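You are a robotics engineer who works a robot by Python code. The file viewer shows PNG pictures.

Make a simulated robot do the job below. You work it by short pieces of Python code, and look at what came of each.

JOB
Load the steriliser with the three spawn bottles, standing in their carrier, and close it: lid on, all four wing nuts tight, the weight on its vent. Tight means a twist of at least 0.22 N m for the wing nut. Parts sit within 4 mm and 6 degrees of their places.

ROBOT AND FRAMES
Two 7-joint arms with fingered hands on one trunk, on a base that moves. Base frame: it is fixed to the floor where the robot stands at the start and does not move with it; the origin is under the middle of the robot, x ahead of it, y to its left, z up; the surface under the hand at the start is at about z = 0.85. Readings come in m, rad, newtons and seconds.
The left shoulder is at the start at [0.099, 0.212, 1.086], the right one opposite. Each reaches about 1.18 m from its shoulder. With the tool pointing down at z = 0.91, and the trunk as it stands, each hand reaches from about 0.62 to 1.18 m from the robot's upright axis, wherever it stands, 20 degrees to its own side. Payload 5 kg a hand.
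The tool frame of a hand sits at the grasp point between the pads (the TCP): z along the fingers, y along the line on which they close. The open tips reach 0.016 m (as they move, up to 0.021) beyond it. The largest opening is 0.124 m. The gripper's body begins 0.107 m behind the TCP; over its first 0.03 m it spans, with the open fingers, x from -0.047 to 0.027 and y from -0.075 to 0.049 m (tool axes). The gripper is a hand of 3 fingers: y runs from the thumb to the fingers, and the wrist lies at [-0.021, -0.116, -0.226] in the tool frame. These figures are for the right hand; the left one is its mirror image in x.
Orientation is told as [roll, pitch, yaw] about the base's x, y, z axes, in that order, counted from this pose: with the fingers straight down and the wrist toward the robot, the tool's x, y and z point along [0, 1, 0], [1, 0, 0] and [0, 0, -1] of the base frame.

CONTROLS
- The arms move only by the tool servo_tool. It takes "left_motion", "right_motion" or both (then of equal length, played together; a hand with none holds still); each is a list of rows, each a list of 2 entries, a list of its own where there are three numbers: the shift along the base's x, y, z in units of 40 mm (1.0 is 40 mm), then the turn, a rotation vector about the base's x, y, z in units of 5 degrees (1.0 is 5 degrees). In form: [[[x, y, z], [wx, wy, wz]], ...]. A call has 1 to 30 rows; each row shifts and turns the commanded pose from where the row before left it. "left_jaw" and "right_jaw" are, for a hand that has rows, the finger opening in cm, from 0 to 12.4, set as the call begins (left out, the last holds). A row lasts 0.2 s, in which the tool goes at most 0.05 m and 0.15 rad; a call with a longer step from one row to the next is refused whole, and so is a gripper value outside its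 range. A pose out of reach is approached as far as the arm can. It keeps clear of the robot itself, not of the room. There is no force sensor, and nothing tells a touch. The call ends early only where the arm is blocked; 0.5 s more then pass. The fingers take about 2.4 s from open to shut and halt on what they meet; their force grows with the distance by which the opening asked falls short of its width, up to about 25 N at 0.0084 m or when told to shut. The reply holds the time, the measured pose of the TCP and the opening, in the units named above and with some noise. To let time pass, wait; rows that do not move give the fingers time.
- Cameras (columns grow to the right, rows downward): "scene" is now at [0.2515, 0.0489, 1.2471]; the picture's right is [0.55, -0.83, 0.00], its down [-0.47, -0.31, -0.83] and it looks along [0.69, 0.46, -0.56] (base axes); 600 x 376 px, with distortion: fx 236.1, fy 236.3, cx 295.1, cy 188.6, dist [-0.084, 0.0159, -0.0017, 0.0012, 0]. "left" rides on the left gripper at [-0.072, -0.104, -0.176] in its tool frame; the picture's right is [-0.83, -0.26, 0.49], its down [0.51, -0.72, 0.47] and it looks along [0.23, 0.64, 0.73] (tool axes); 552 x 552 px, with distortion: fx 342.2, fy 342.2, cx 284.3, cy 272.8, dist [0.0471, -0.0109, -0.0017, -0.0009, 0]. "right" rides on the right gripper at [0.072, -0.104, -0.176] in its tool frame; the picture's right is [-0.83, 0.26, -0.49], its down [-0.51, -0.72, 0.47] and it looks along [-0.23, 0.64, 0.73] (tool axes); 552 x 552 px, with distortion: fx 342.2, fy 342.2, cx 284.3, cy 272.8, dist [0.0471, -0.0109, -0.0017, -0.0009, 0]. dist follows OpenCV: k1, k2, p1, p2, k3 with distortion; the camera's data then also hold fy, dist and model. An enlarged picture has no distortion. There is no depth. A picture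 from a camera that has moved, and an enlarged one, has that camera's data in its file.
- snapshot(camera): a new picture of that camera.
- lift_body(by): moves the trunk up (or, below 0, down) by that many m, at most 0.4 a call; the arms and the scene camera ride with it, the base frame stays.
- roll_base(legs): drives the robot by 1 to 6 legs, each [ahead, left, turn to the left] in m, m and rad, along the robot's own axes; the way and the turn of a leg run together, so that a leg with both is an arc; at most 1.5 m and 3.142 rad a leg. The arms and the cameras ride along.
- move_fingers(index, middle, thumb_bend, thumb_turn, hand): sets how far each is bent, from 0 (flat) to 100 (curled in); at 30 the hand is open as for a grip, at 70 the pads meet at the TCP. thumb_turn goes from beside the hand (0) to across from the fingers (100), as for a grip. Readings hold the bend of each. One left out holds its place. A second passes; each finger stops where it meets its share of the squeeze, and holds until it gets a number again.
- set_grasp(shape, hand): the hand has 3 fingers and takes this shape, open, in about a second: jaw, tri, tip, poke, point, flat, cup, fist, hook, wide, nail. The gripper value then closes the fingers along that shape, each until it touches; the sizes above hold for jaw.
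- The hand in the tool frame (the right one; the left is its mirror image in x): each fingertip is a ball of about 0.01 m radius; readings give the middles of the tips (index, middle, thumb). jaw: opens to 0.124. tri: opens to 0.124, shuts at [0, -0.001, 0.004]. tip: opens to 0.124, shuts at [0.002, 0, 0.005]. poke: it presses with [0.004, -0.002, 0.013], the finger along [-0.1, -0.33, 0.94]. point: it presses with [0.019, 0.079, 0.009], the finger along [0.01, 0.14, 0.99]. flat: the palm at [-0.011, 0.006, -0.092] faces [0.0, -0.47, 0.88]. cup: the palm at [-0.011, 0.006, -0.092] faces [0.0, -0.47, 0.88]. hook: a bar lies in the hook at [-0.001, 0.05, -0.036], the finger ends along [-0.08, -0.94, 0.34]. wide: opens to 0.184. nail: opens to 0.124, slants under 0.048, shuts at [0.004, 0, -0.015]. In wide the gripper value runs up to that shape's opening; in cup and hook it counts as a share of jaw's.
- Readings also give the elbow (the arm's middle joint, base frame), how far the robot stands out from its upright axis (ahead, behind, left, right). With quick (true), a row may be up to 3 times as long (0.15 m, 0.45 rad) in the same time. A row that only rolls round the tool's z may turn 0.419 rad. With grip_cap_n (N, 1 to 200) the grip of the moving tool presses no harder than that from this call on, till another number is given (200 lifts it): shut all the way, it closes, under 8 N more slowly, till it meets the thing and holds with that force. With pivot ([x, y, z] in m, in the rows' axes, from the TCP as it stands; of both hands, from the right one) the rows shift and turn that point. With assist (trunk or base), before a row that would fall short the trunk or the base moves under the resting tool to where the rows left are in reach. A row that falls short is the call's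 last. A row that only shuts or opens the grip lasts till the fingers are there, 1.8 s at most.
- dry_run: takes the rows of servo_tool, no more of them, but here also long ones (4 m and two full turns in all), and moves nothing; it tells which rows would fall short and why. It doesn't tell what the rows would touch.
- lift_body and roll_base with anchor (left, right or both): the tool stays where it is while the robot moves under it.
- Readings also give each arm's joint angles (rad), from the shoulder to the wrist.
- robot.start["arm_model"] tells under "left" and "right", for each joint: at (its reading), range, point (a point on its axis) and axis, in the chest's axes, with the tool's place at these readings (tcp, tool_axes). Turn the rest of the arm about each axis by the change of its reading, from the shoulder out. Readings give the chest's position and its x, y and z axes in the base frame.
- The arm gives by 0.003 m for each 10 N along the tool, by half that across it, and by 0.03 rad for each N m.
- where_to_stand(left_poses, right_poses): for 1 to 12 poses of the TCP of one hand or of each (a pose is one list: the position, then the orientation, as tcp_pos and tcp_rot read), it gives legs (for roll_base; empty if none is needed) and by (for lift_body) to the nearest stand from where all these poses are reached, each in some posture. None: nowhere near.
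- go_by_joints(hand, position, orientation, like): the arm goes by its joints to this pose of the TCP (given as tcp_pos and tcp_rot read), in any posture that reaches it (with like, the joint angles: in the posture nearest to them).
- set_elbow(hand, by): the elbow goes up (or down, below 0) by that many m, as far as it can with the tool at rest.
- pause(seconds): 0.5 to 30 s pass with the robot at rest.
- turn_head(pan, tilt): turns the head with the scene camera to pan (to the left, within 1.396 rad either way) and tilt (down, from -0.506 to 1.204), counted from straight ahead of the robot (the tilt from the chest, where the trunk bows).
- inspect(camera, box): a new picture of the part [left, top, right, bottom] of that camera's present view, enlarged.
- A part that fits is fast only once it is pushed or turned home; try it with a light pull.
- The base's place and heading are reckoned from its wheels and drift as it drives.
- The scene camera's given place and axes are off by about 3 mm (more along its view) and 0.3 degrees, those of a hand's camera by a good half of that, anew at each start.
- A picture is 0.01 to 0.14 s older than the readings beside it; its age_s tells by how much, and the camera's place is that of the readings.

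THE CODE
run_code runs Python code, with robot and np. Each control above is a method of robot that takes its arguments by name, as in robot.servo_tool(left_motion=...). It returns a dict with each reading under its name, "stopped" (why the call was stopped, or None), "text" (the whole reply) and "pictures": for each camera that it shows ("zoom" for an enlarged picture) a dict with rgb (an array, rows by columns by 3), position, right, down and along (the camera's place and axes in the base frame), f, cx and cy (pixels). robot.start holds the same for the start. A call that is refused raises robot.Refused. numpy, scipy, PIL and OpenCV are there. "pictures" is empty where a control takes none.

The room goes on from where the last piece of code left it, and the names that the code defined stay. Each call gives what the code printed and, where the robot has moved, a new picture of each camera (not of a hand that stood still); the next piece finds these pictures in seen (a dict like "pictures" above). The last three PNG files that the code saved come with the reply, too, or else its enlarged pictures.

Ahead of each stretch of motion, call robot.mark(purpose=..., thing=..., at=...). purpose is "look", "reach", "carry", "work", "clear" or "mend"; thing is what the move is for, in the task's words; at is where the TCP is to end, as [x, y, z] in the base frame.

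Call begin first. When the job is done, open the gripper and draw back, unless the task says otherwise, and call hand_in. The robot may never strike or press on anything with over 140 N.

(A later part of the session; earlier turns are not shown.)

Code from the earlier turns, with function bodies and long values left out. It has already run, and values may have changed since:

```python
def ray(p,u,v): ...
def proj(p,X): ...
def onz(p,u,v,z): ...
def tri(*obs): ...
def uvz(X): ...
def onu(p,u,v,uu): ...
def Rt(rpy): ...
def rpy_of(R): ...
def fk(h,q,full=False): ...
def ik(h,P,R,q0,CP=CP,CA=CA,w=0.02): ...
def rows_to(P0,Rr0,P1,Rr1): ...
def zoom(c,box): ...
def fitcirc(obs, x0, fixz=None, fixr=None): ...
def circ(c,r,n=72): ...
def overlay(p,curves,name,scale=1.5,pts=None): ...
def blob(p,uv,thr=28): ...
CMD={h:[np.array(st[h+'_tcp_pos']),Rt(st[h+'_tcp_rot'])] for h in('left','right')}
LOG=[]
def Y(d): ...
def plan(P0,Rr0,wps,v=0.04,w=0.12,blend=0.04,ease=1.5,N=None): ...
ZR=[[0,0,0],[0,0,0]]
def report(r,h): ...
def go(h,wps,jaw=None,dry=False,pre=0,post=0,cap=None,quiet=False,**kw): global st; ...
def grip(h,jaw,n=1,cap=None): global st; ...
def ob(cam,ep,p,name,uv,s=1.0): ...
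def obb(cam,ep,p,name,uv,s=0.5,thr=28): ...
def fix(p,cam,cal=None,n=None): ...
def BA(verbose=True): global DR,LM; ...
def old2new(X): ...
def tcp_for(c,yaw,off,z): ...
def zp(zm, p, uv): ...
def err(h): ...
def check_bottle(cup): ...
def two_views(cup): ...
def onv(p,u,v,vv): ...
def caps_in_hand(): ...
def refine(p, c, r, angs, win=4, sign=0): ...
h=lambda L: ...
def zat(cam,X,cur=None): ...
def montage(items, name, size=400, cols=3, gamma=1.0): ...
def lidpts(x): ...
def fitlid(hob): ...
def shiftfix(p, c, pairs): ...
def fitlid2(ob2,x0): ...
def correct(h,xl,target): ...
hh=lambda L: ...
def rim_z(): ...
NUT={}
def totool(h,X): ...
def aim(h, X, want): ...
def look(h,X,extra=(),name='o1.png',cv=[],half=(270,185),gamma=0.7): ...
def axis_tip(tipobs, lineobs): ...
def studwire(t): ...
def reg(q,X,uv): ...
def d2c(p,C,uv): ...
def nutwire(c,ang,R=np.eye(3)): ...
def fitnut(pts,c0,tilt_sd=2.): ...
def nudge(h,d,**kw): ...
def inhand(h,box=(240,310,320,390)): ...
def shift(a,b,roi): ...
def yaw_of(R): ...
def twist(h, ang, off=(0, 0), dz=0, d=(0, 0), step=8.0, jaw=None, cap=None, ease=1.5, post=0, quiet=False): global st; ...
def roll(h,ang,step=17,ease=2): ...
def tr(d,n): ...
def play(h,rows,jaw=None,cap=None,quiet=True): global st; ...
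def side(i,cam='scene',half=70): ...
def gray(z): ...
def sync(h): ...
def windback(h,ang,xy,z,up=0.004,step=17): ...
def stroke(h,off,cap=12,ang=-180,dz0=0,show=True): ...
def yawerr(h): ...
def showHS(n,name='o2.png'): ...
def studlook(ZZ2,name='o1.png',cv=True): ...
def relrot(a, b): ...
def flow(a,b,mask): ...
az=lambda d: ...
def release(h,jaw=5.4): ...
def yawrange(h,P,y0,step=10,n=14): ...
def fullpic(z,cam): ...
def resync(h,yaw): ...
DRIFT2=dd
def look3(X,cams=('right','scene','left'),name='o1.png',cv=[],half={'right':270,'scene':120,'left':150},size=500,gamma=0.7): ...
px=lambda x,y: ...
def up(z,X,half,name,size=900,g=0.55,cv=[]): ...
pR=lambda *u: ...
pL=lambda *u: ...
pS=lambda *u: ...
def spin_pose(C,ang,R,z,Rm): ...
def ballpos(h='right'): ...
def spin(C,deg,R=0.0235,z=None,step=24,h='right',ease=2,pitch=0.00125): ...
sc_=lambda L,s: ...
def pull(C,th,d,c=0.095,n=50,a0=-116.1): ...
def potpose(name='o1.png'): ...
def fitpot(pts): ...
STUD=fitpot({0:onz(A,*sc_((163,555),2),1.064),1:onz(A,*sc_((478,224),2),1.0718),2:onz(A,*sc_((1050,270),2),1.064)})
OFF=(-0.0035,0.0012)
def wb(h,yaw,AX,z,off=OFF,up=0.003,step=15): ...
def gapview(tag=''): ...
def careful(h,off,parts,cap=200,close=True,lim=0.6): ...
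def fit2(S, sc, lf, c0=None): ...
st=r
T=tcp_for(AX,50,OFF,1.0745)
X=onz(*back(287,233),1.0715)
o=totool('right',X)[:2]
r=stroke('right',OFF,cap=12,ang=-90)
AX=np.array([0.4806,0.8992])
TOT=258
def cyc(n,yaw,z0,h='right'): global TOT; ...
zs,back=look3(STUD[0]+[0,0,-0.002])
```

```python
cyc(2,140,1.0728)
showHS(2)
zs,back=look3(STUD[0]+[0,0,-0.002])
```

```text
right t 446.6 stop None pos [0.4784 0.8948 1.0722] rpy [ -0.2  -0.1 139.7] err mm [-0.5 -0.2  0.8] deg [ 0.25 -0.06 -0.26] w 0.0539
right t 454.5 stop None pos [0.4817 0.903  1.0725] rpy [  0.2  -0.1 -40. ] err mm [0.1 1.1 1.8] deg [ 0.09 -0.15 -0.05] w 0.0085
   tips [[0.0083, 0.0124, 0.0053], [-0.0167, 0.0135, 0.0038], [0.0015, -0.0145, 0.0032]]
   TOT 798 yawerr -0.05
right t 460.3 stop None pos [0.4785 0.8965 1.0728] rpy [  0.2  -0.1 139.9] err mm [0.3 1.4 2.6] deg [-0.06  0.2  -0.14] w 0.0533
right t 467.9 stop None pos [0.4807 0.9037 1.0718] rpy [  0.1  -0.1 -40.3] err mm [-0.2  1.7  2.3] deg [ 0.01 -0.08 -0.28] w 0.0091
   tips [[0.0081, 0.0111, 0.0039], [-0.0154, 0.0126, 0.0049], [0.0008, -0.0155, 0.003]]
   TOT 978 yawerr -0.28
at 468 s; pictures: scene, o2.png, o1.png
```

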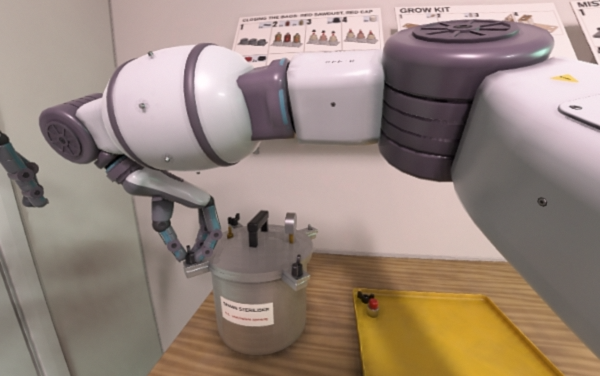

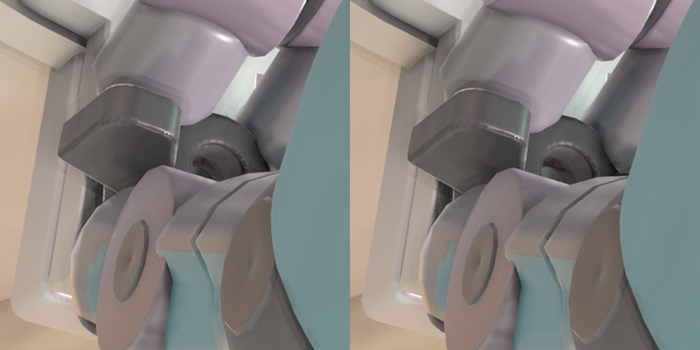

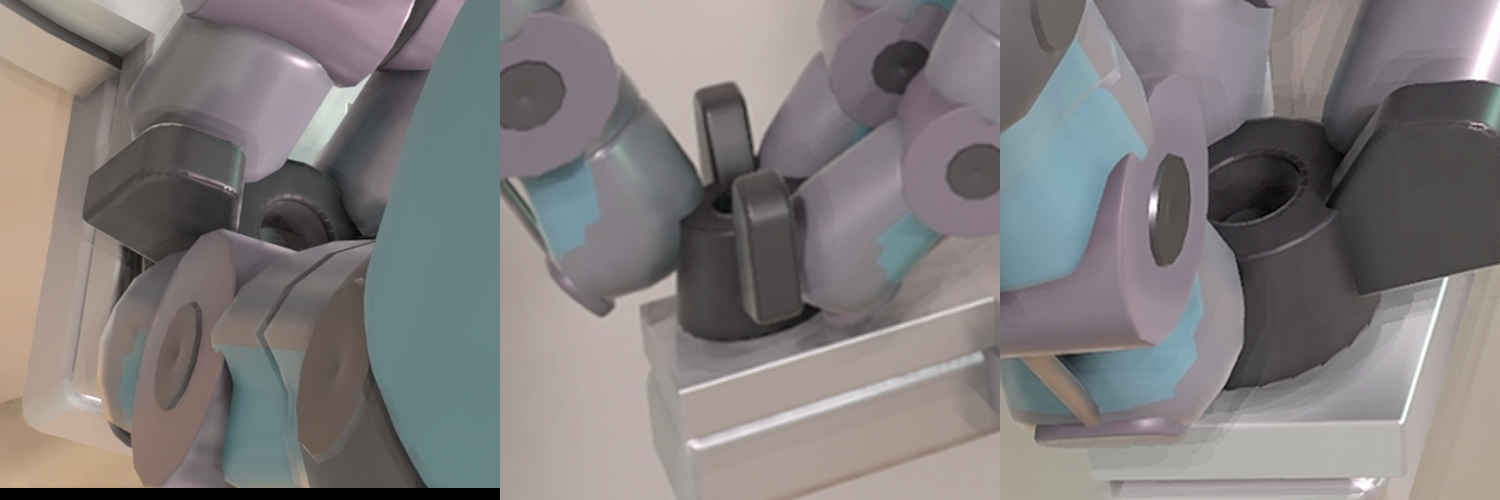

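```python
cyc(1,140,1.0716)
showHS(2)
zs,back=look3(STUD[0]+[0,0,-0.002])
```

```text
right t 473.5 stop None pos [0.4802 0.8964 1.0737] rpy [  0.1   0.  139.9] err mm [0.2 1.  4.2] deg [-0.04  0.04 -0.14] w 0.0526
right t 481.0 stop None pos [0.4829 0.9024 1.0736] rpy [  0.1  -0.1 -40.3] err mm [0.2 0.1 4.8] deg [ 0.01 -0.16 -0.34] w 0.0082
   tips [[0.0086, 0.0106, 0.0034], [-0.0169, 0.0129, 0.0046], [-0.0012, -0.0162, 0.0029]]
   TOT 1158 yawerr -0.34
at 481 s; pictures: scene, o2.png, o1.png
```

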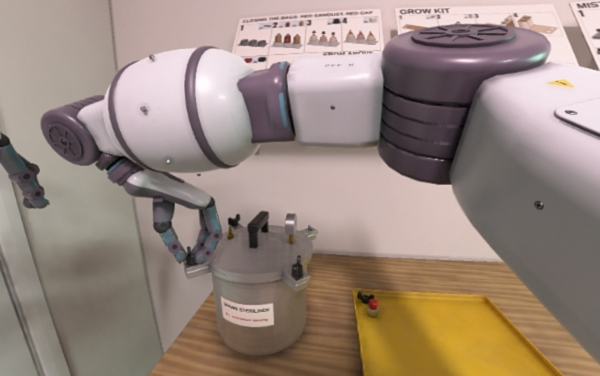

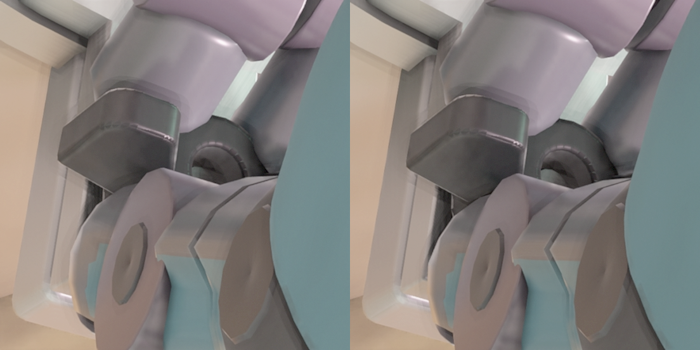

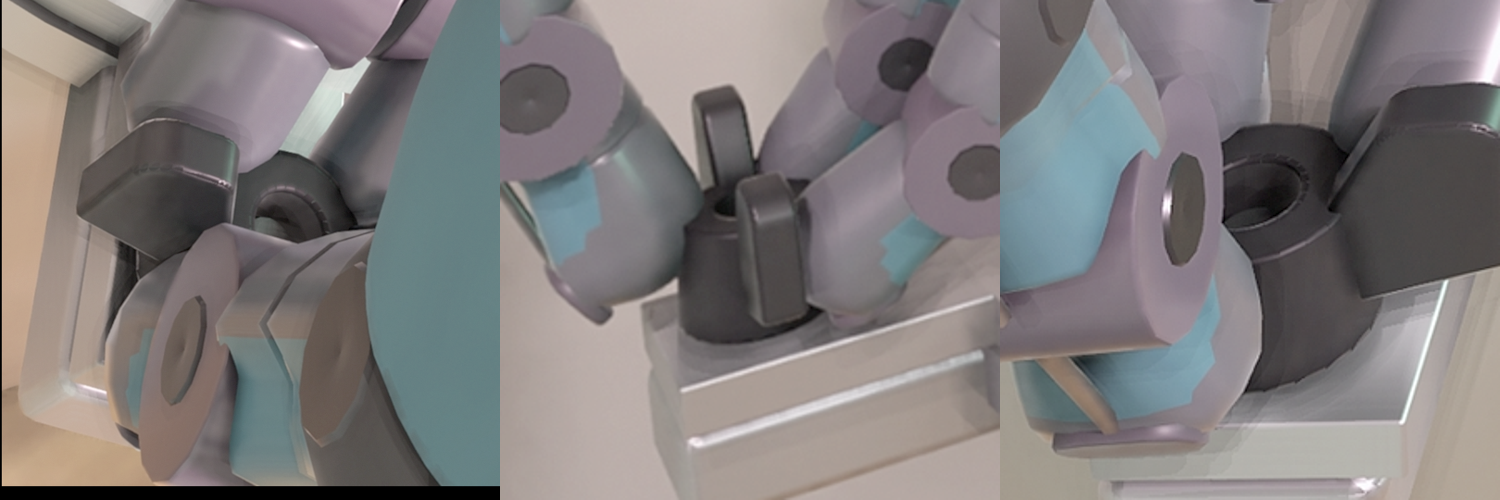

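```python
wb('right',140,AX,1.0712)
d,hit=careful('right',OFF,[-90,-45,-45],cap=12);TOT-=d;print(TOT,hit)
showHS(4)
zs,back=look3(STUD[0]+[0,0,-0.002])
```

```text
right t 486.7 stop None pos [0.479  0.8956 1.0691] rpy [ -0.2  -0.1 139.7] err mm [-0.3 -0.1  2. ] deg [ 0.21 -0.1  -0.31] w 0.0515
start [  9.5  12.1 -15.2  14.8  -0.1 -15.5] -0.31 0.0073 [0.4787, 0.8953, 1.0689]
-90 [  8.8  10.9 -15.7  13.3   0.1 -16.1] yaw err -0.32 w 0.0088 pos [0.4756, 0.9011, 1.0696] err [-1.6  0.6  2.8]
-135 [  9.1   9.4 -15.7  13.3  -0.2 -14.9] yaw err -0.3 w 0.0087 pos [0.4778, 0.9035, 1.0691] err [-1.3  1.   2.4]
-180 [ 10.    9.7 -16.3  15.1  -0.2 -14.9] yaw err -0.22 w 0.0083 pos [0.4824, 0.9035, 1.07] err [0.4 0.9 3.5]
1338 False
at 496 s; pictures: scene, o2.png, o1.png
```

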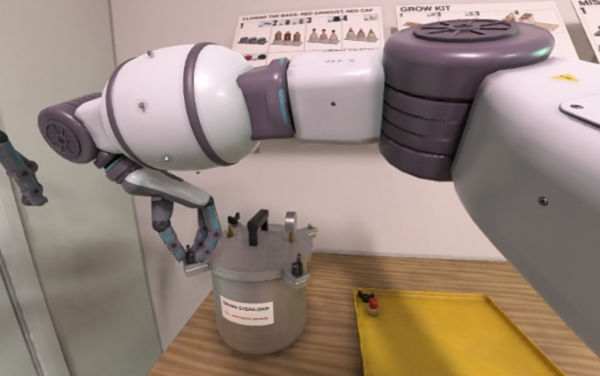

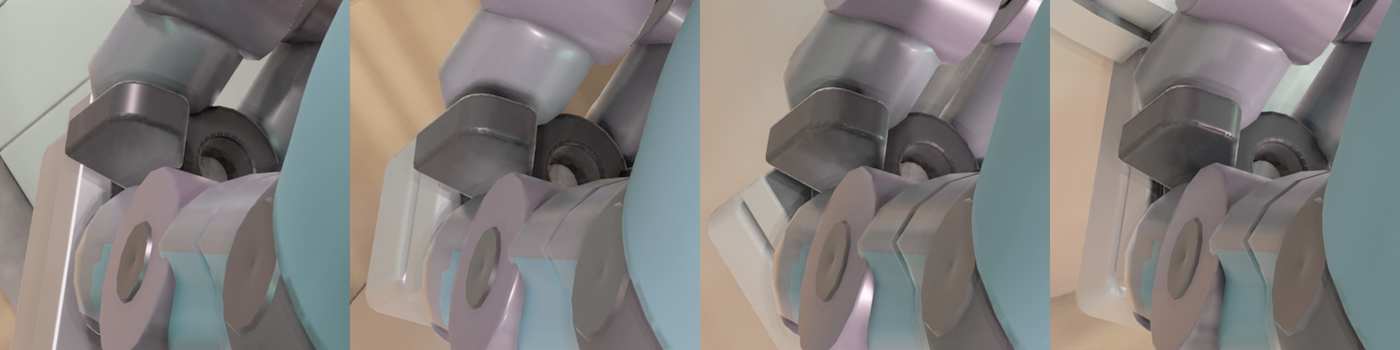

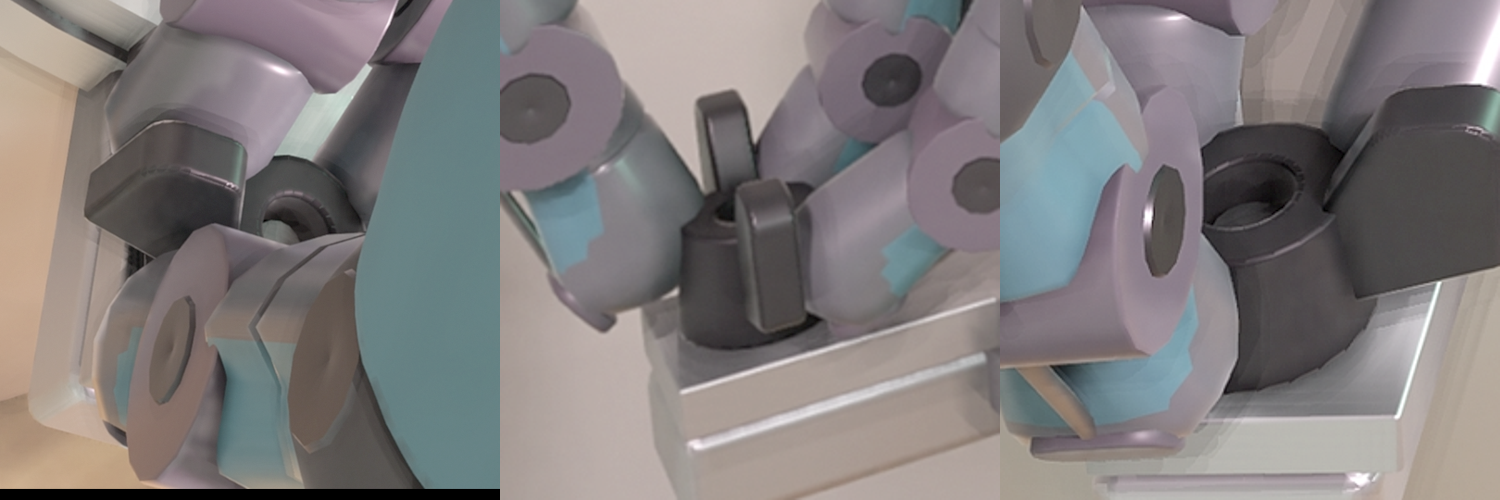

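```python
wb('right',140,AX,1.0712)
d,hit=careful('right',OFF,[-30]*6,cap=14);TOT-=d;print(TOT,hit)
showHS(1+int(-d/30))
zs,back=look3(STUD[0]+[0,0,-0.002])
```

```text
right t 501.4 stop None pos [0.4808 0.8953 1.0698] rpy [ -0.2  -0.1 139.6] err mm [0.8 0.  2.8] deg [ 0.21 -0.1  -0.37] w 0.0538
start [  8.6  13.7 -15.8  15.3   0.3 -14.2] 0.09 0.0107 [0.4802, 0.8953, 1.0705]
-30 [  7.9  14.2 -15.4  14.9   0.3 -14.2] yaw err -0.16 w 0.0103 pos [0.4778, 0.895, 1.0709] err [-0.7 -1.4  4. ]
-60 [  7.9  12.9 -15.4  14.9   0.1 -16. ] yaw err -0.3 w 0.0102 pos [0.4766, 0.8973, 1.0711] err [-1.1 -0.8  4.3]
-90 [  9.2  11.5 -16.3  14.6   0.4 -15.1] yaw err 0.13 w 0.0096 pos [0.4769, 0.9003, 1.0713] err [-1.   0.3  4.6]
-120 [  9.2  11.5 -16.3  14.6   1.  -14.8] yaw err 0.11 w 0.0094 pos [0.4761, 0.9014, 1.0705] err [-2.9 -0.2  3.9]
-150 [  7.7  12.4 -15.   14.9  -1.  -15.1] yaw err -0.14 w 0.0083 pos [0.4786, 0.9028, 1.0703] err [-2.2  0.4  3.8]
-180 [  8.   11.5 -15.2  15.6  -1.4 -15.2] yaw err 0.35 w 0.01 pos [0.4813, 0.904, 1.0702] err [-1.4  1.8  3.8]
1518 False
at 514 s; pictures: scene, o2.png, o1.png
```

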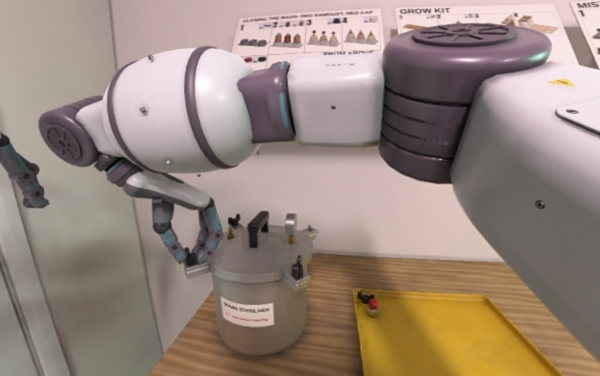

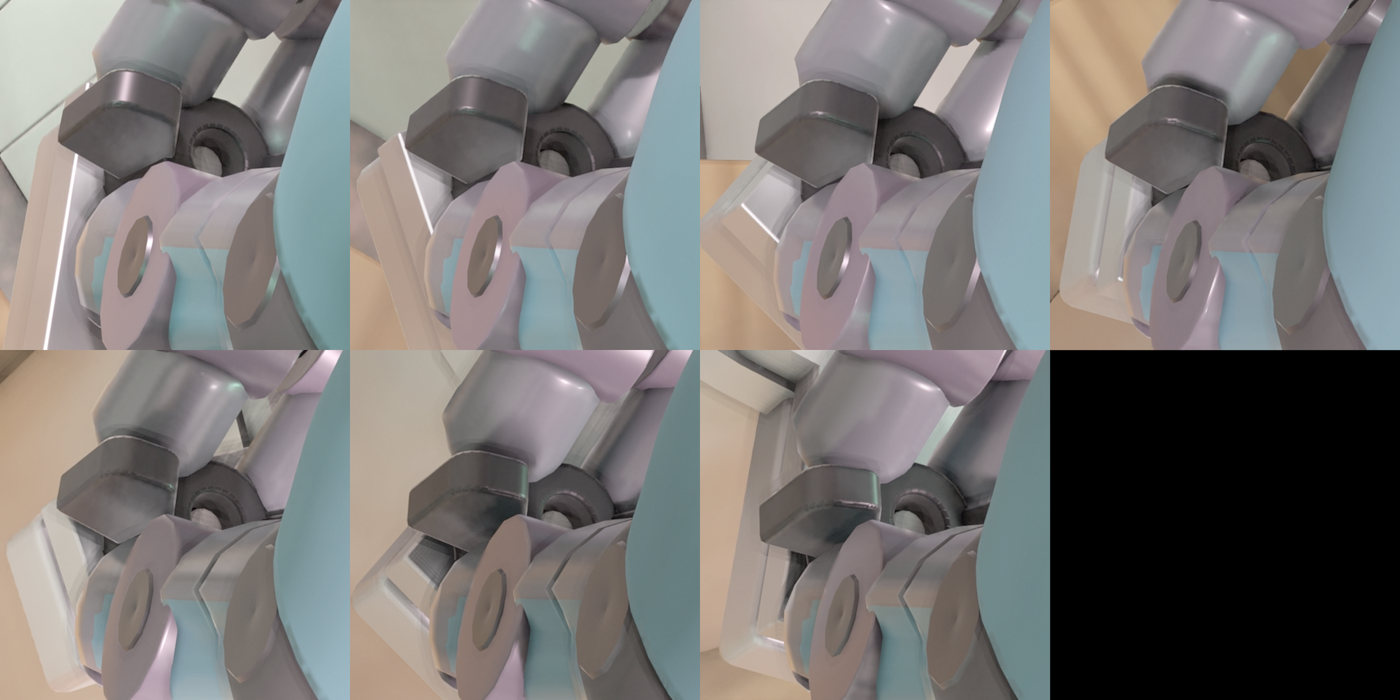

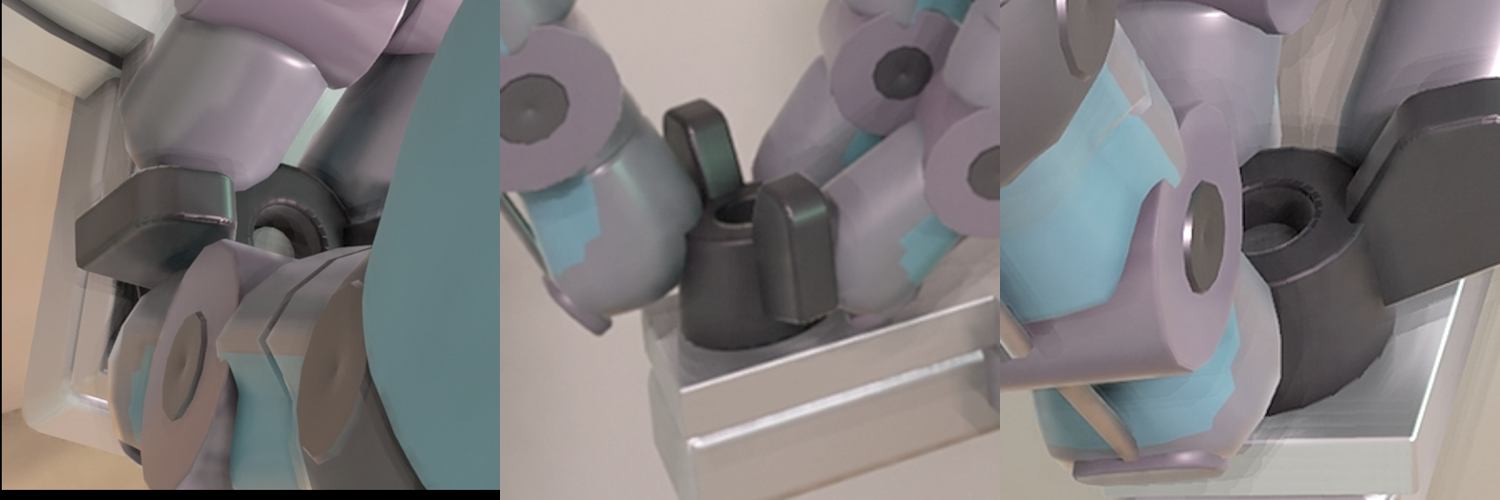

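```python
print(robot.dry_run(right_motion=roll('right',-40,8))['text'])
d,hit=careful('right',OFF,[-14],cap=200);TOT-=d;print(TOT,hit)
showHS(3)
zs,back=look3(STUD[0]+[0,0,-0.002])
```

```text
every row is in reach
right fingertips at the last pose, as now bent (base frame): [[0.492, 0.892, 1.067], [0.471, 0.883, 1.066], [0.479, 0.916, 1.068]]
start [  9.4  10.6 -15.2  15.6  -0.5 -14.5] 0.47 0.0095 [0.4811, 0.9042, 1.0702]
-14 [  7.6  11.2 -14.8  16.1  -0.5 -14.5] yaw err 0.14 w 0.0089 pos [0.4821, 0.9031, 1.0702] err [-1.4  1.4  3.8]
1532 False
at 515 s; pictures: scene, right, o2.png, o1.png
```

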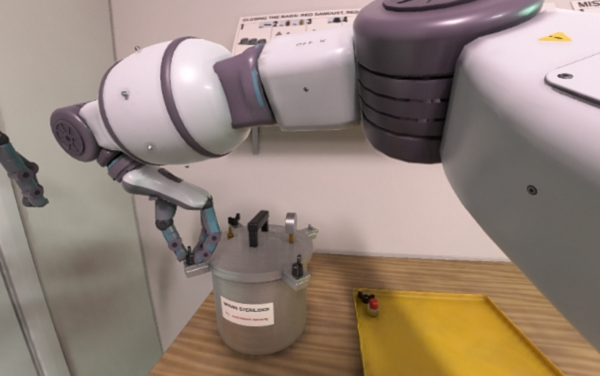

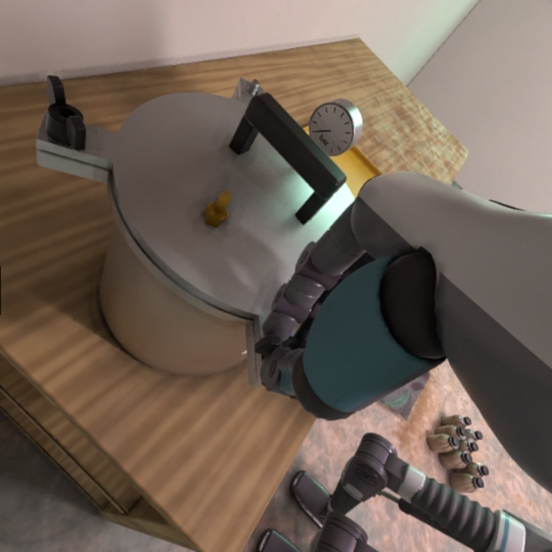

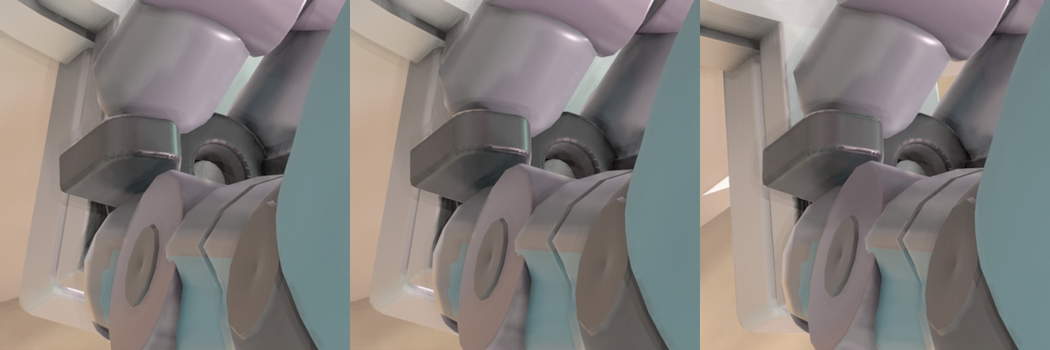

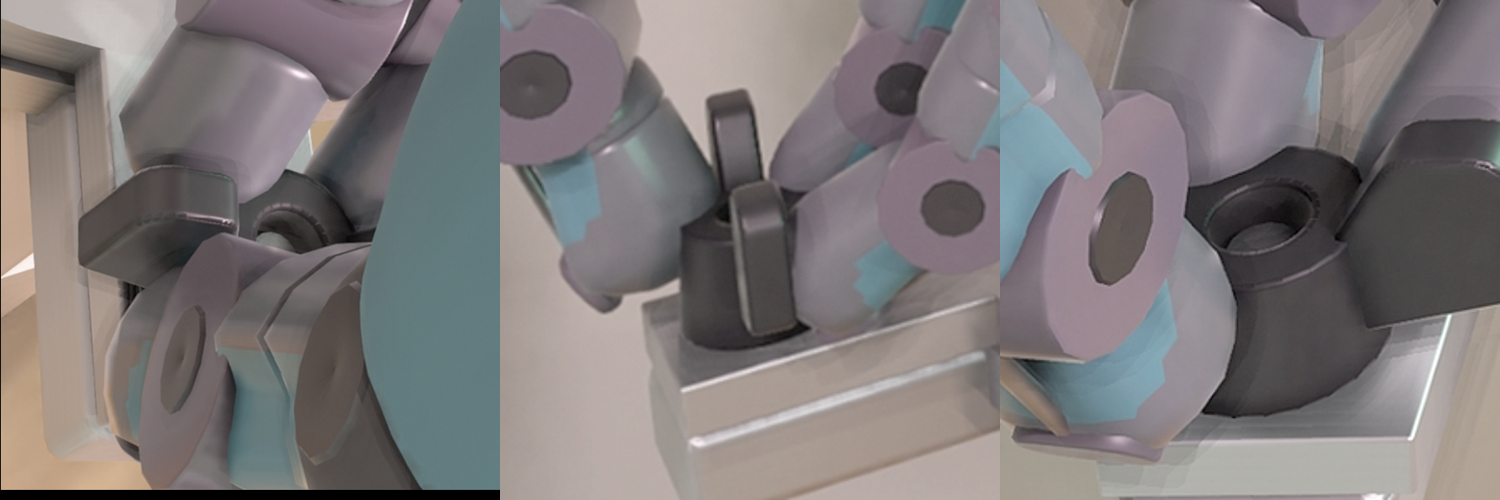

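```python
d,hit=careful('right',OFF,[-14,-12],cap=200,close=False);TOT-=d;print(TOT,hit)
showHS(3)
zs,back=look3(STUD[0]+[0,0,-0.002])
```

```text
start [  7.6  11.2 -14.8  16.1  -0.5 -14.5] 0.14 0.0089 [0.4821, 0.9031, 1.0702]
-14 [  7.8  10.3 -14.8  16.2  -0.6 -13.9] yaw err -0.07 w 0.0088 pos [0.484, 0.9025, 1.071] err [-0.2  1.4  4.7]
-26 [  9.1   9.4 -15.3  17.    3.  -12. ] yaw err 0.42 w 0.0078 pos [0.4849, 0.9022, 1.0712] err [0.3 1.7 4.9]
1558 False
at 517 s; pictures: scene, right, o2.png, o1.png
```

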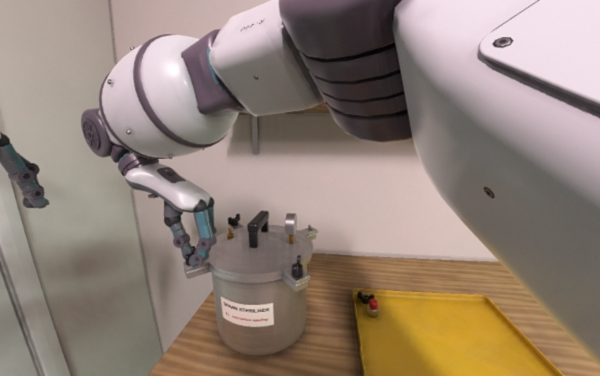

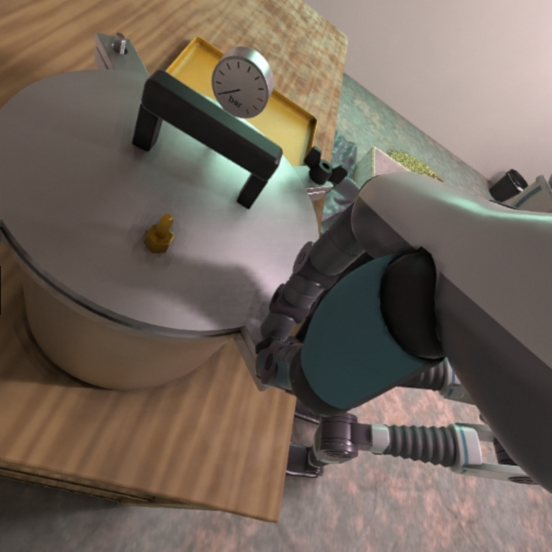

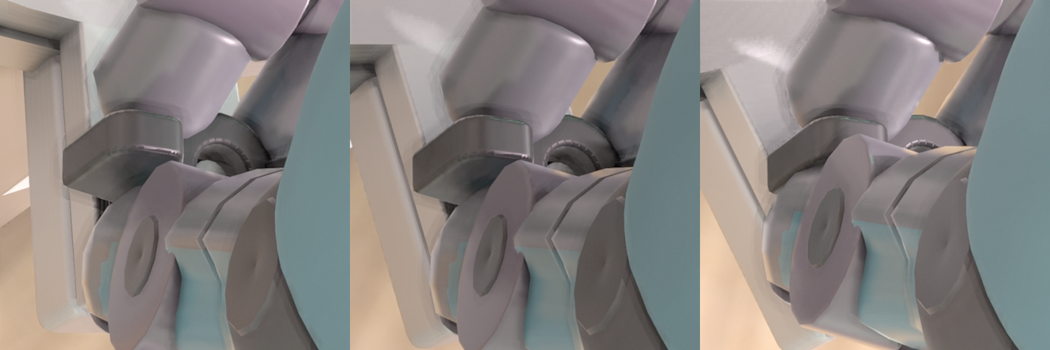

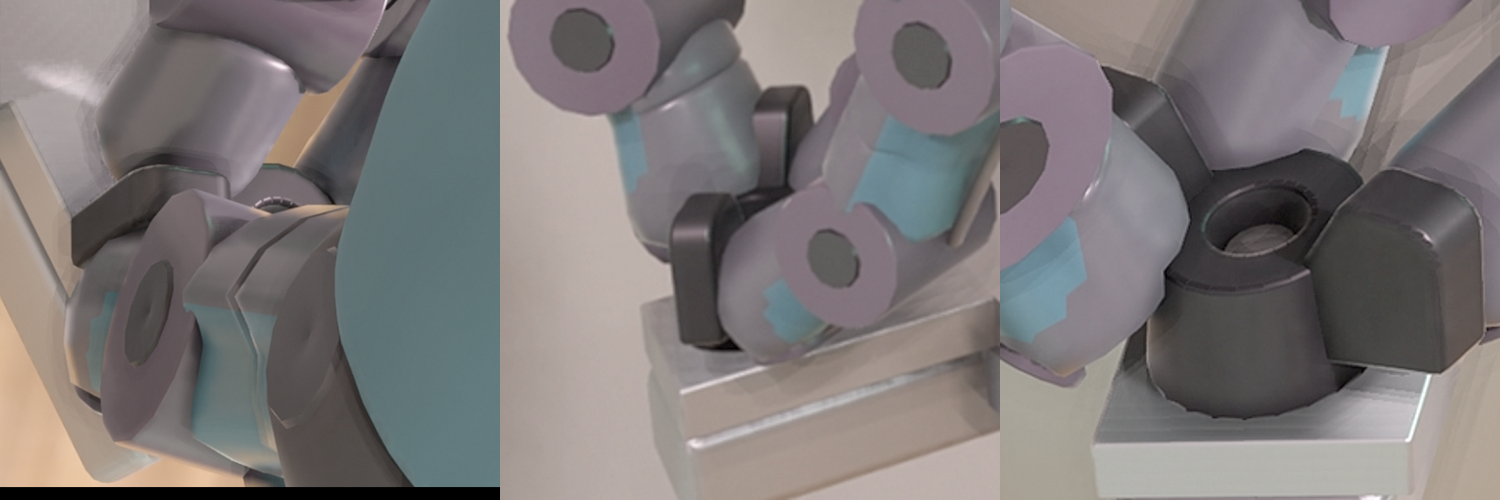

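```python
c=onz(*back(1260,218),1.0675);w=onz(*back(1412,188),1.0755);wd=np.degrees(np.arctan2(*(w-c)[[1,0]]));print(c,w,wd)
c2=onz(*back(740,212),1.0675);w2=onz(*back(702,200),1.0755);w3=onz(*back(785,92),1.0755);print(np.degrees(np.arctan2(*(w3-w2)[[1,0]])))
VENT0=np.array([0.583,0.902,1.080])
VZ=[fix(zat('right',VENT0),'right')]
release('right')
```

```text
[0.4797 0.8985 1.0675] [0.4685 0.889  1.0755] -139.57958204213344
29.41785345578543
spring-back deg [-0.16 -0.09 -0.52] -> N m 0.3 shift mm [-0.6 -2.   0.5] joints [ 0.     0.     0.    -0.002  0.005 -0.004  0.007]
at 519 s; pictures: scene, right, 904_zoom.png
```

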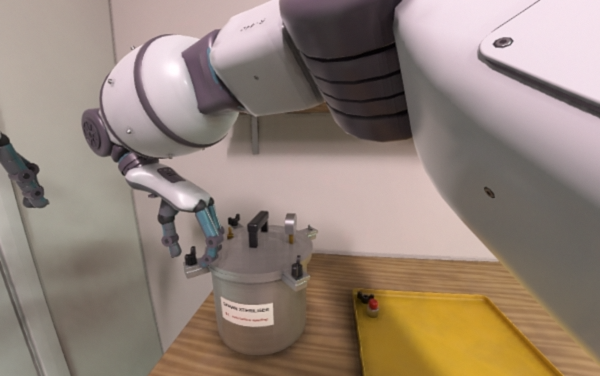

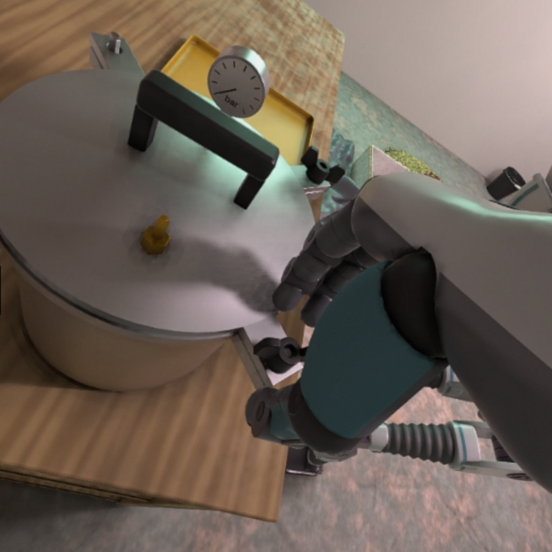

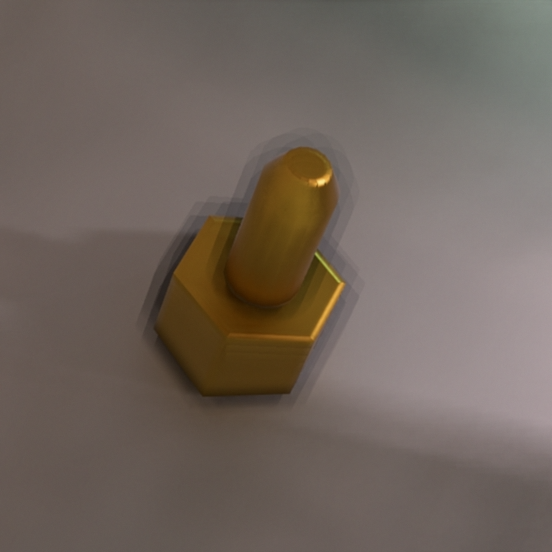

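```python
AX=np.array([0.4804,0.8990])
P=CMD['right'][0].copy();e=err('right');t=tcp_for(AX,121,OFF,1.0712)
play('right',tr([0,0,0.003],1)+roll('right',(121-yaw_of(CMD['right'][1]))%360,15)+tr(t-(P+e)-[0,0,0.003],1),quiet=False)
d,hit=careful('right',OFF,[-20,-15,-15],cap=200);TOT-=d;print(TOT,hit)
showHS(4)
zs,back=look3(STUD[0]+[0,0,-0.002])
```

```text
right t 523.3 stop None pos [0.4771 0.8944 1.0698] rpy [  0.    0.2 121. ] err mm [-1.2 -2.1  4. ] deg [-0.2  -0.12 -0.05] w 0.0533
start [  8.1  11.5 -15.2  15.6   1.5 -12.2] -0.11 0.009 [0.4767, 0.8945, 1.0697]
-20 [  7.5   9.1 -16.1  15.8  -2.9 -13.1] yaw err 0.07 w 0.0083 pos [0.4751, 0.8964, 1.0695] err [-2.4 -1.1  3.8]
-35 [  8.9   6.1 -15.3  17.1  -2.9 -13.1] yaw err 0.57 w 0.0072 pos [0.4746, 0.8965, 1.0703] err [-2.5 -1.9  4.6]
1593 True
at 529 s; pictures: scene, right, o2.png, o1.png
```

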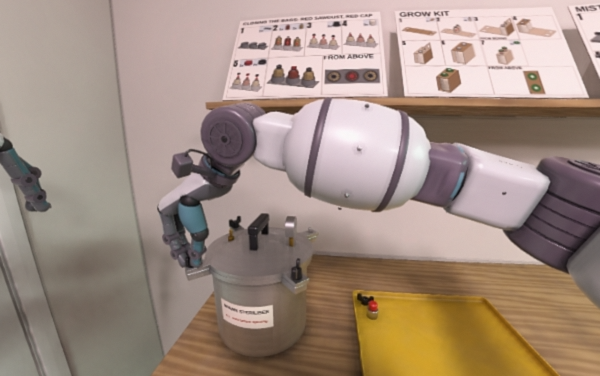

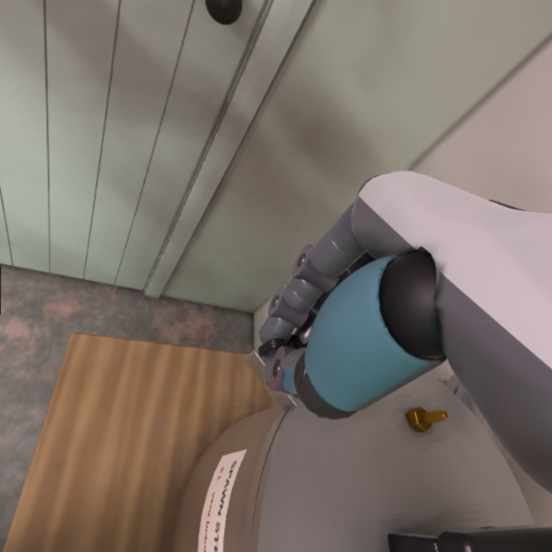

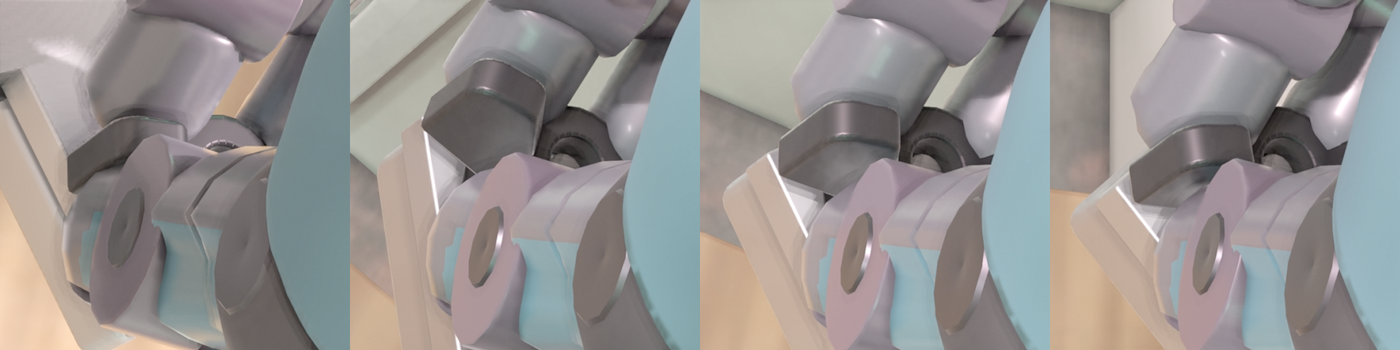

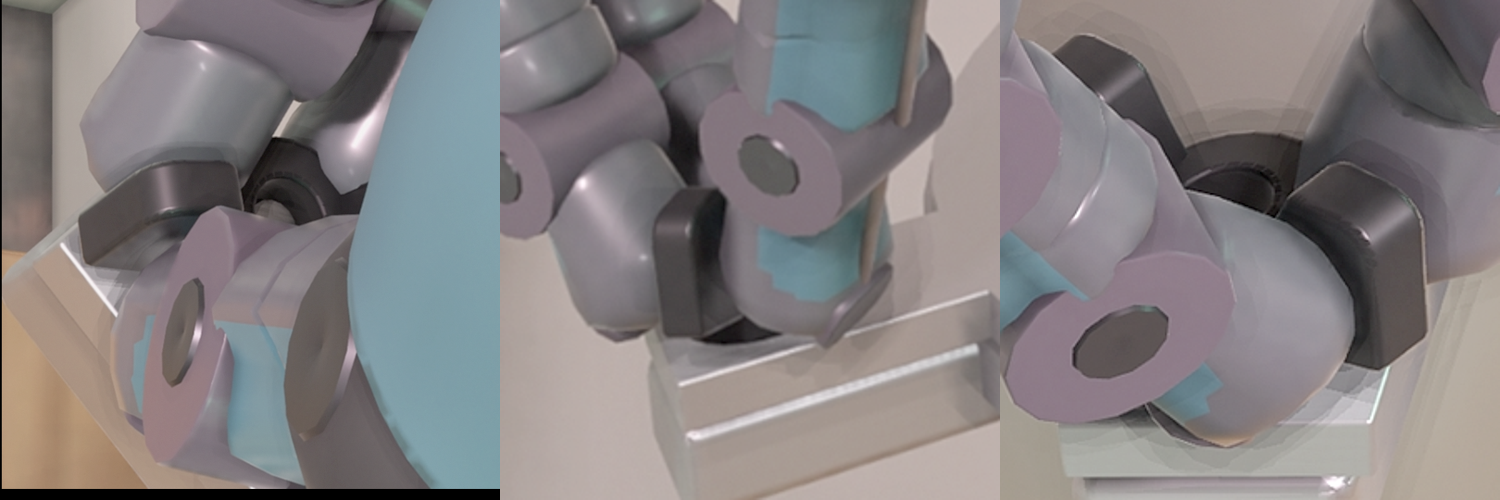

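```python
zs0=zs;back0=back
d,hit=careful('right',OFF,[-10],cap=200,close=False);TOT-=d;print(TOT,hit)
showHS(2)
zs,back=look3(STUD[0]+[0,0,-0.002])
```

```text
start [  8.9   6.1 -15.3  17.1  -2.9 -13.1] 0.57 0.0072 [0.4746, 0.8965, 1.0703]
-10 [  7.7   5.7 -16.3  17.6  -0.2 -10.4] yaw err 0.95 w 0.0066 pos [0.4744, 0.8987, 1.0707] err [-2.6 -0.3  5.1]
1603 False
at 530 s; pictures: scene, right, o2.png, o1.png
```

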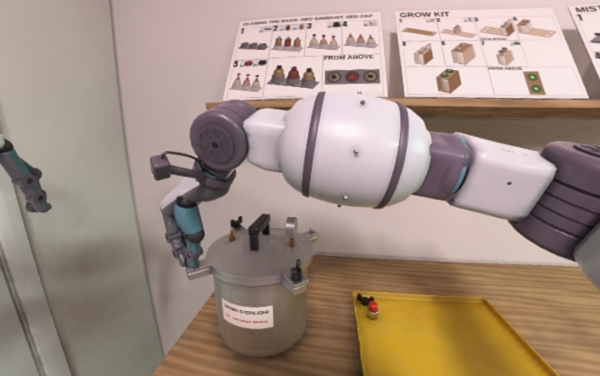

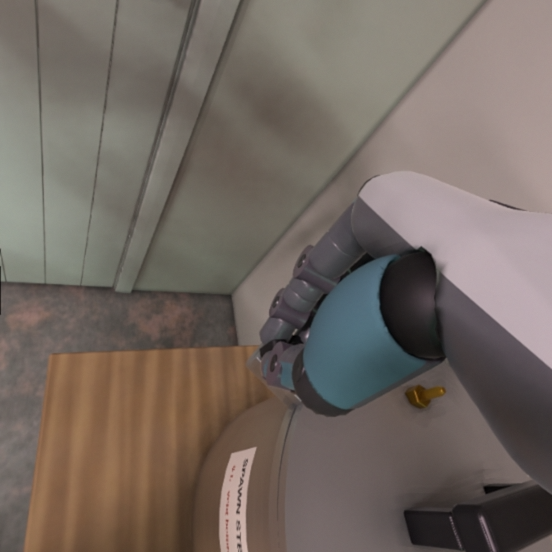

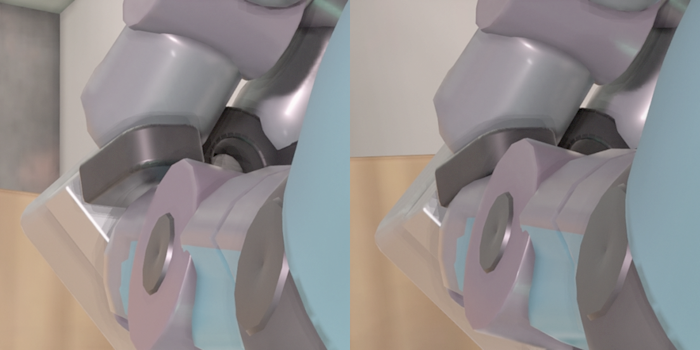

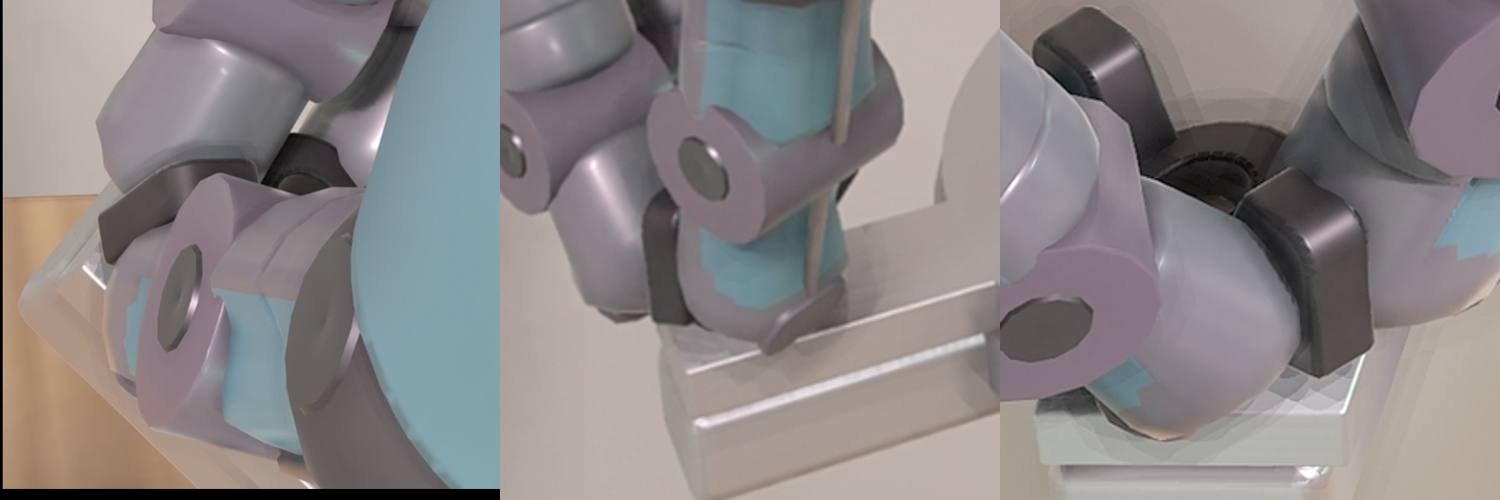

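```python
robot.mark(purpose='clear',thing='wing nut 3',at=[0.475,0.898,1.14])
release('right')
zs,back=look3(STUD[0]+[0,0,-0.002])
```

```text
spring-back deg [-0.07 -0.04 -1.15] -> N m 0.67 shift mm [ 2.2 -0.4 -1.4] joints [ 0.003  0.001 -0.003  0.001 -0.007 -0.005  0.019]
at 532 s; pictures: scene, right, o1.png
```

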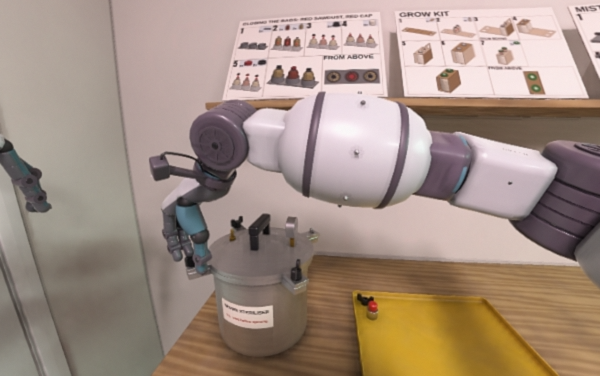

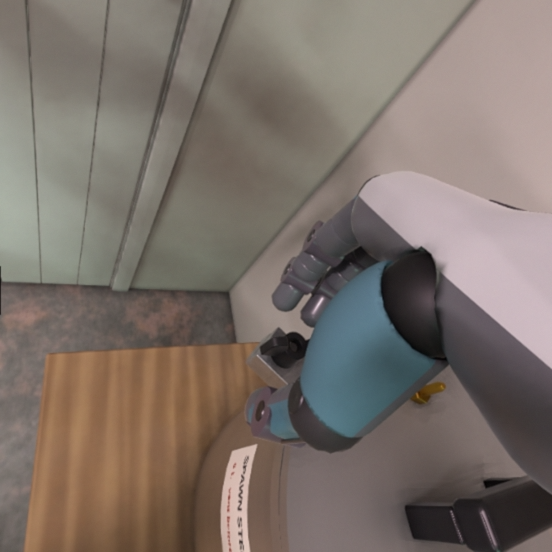

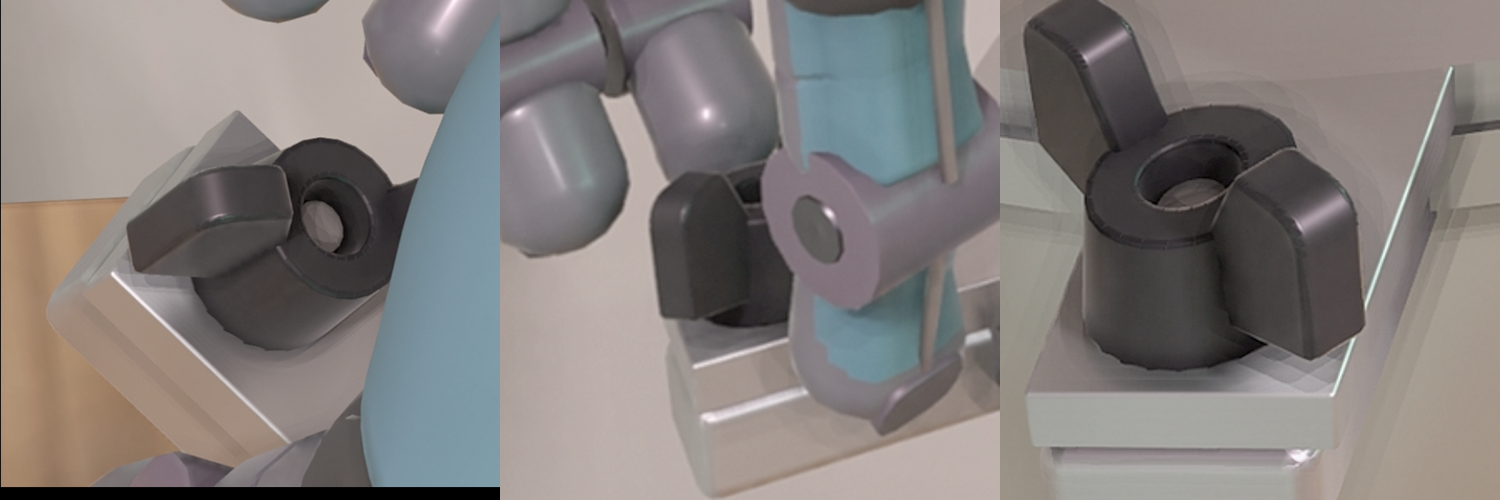

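```python
N4=NUT[4][0]+np.r_[DRIFT2[:2],0];WT=LM['wtop']+np.r_[DRIFT2[:2],0]
print(N4,WT,uvz(N4),uvz(WT));print({k:np.round(v,4) for k,v in LM.items()})
z=fix(zat('scene',(N4+WT)/2),'scene')
back=up(z,(N4+WT)/2,150,'o1.png',size=900,g=0.7,cv=nutwire(N4,92)+[circ(WT,0.0095,24)])
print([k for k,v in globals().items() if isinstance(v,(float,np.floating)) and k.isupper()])
```

```text
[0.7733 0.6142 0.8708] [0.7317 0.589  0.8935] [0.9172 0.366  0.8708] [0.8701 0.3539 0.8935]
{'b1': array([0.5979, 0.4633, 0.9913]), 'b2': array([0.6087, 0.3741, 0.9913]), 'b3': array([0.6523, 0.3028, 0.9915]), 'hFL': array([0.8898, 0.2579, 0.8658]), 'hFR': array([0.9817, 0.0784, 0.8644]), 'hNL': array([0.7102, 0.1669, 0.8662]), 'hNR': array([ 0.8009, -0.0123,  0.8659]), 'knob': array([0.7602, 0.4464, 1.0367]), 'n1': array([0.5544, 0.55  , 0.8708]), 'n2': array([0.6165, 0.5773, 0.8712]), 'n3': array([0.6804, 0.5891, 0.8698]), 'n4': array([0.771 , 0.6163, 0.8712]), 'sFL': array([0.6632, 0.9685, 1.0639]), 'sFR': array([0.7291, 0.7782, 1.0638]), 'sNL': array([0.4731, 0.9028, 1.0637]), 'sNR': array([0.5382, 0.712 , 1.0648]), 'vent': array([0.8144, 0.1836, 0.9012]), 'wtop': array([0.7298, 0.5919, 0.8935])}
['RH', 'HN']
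at 532 s; pictures: o1.png
```

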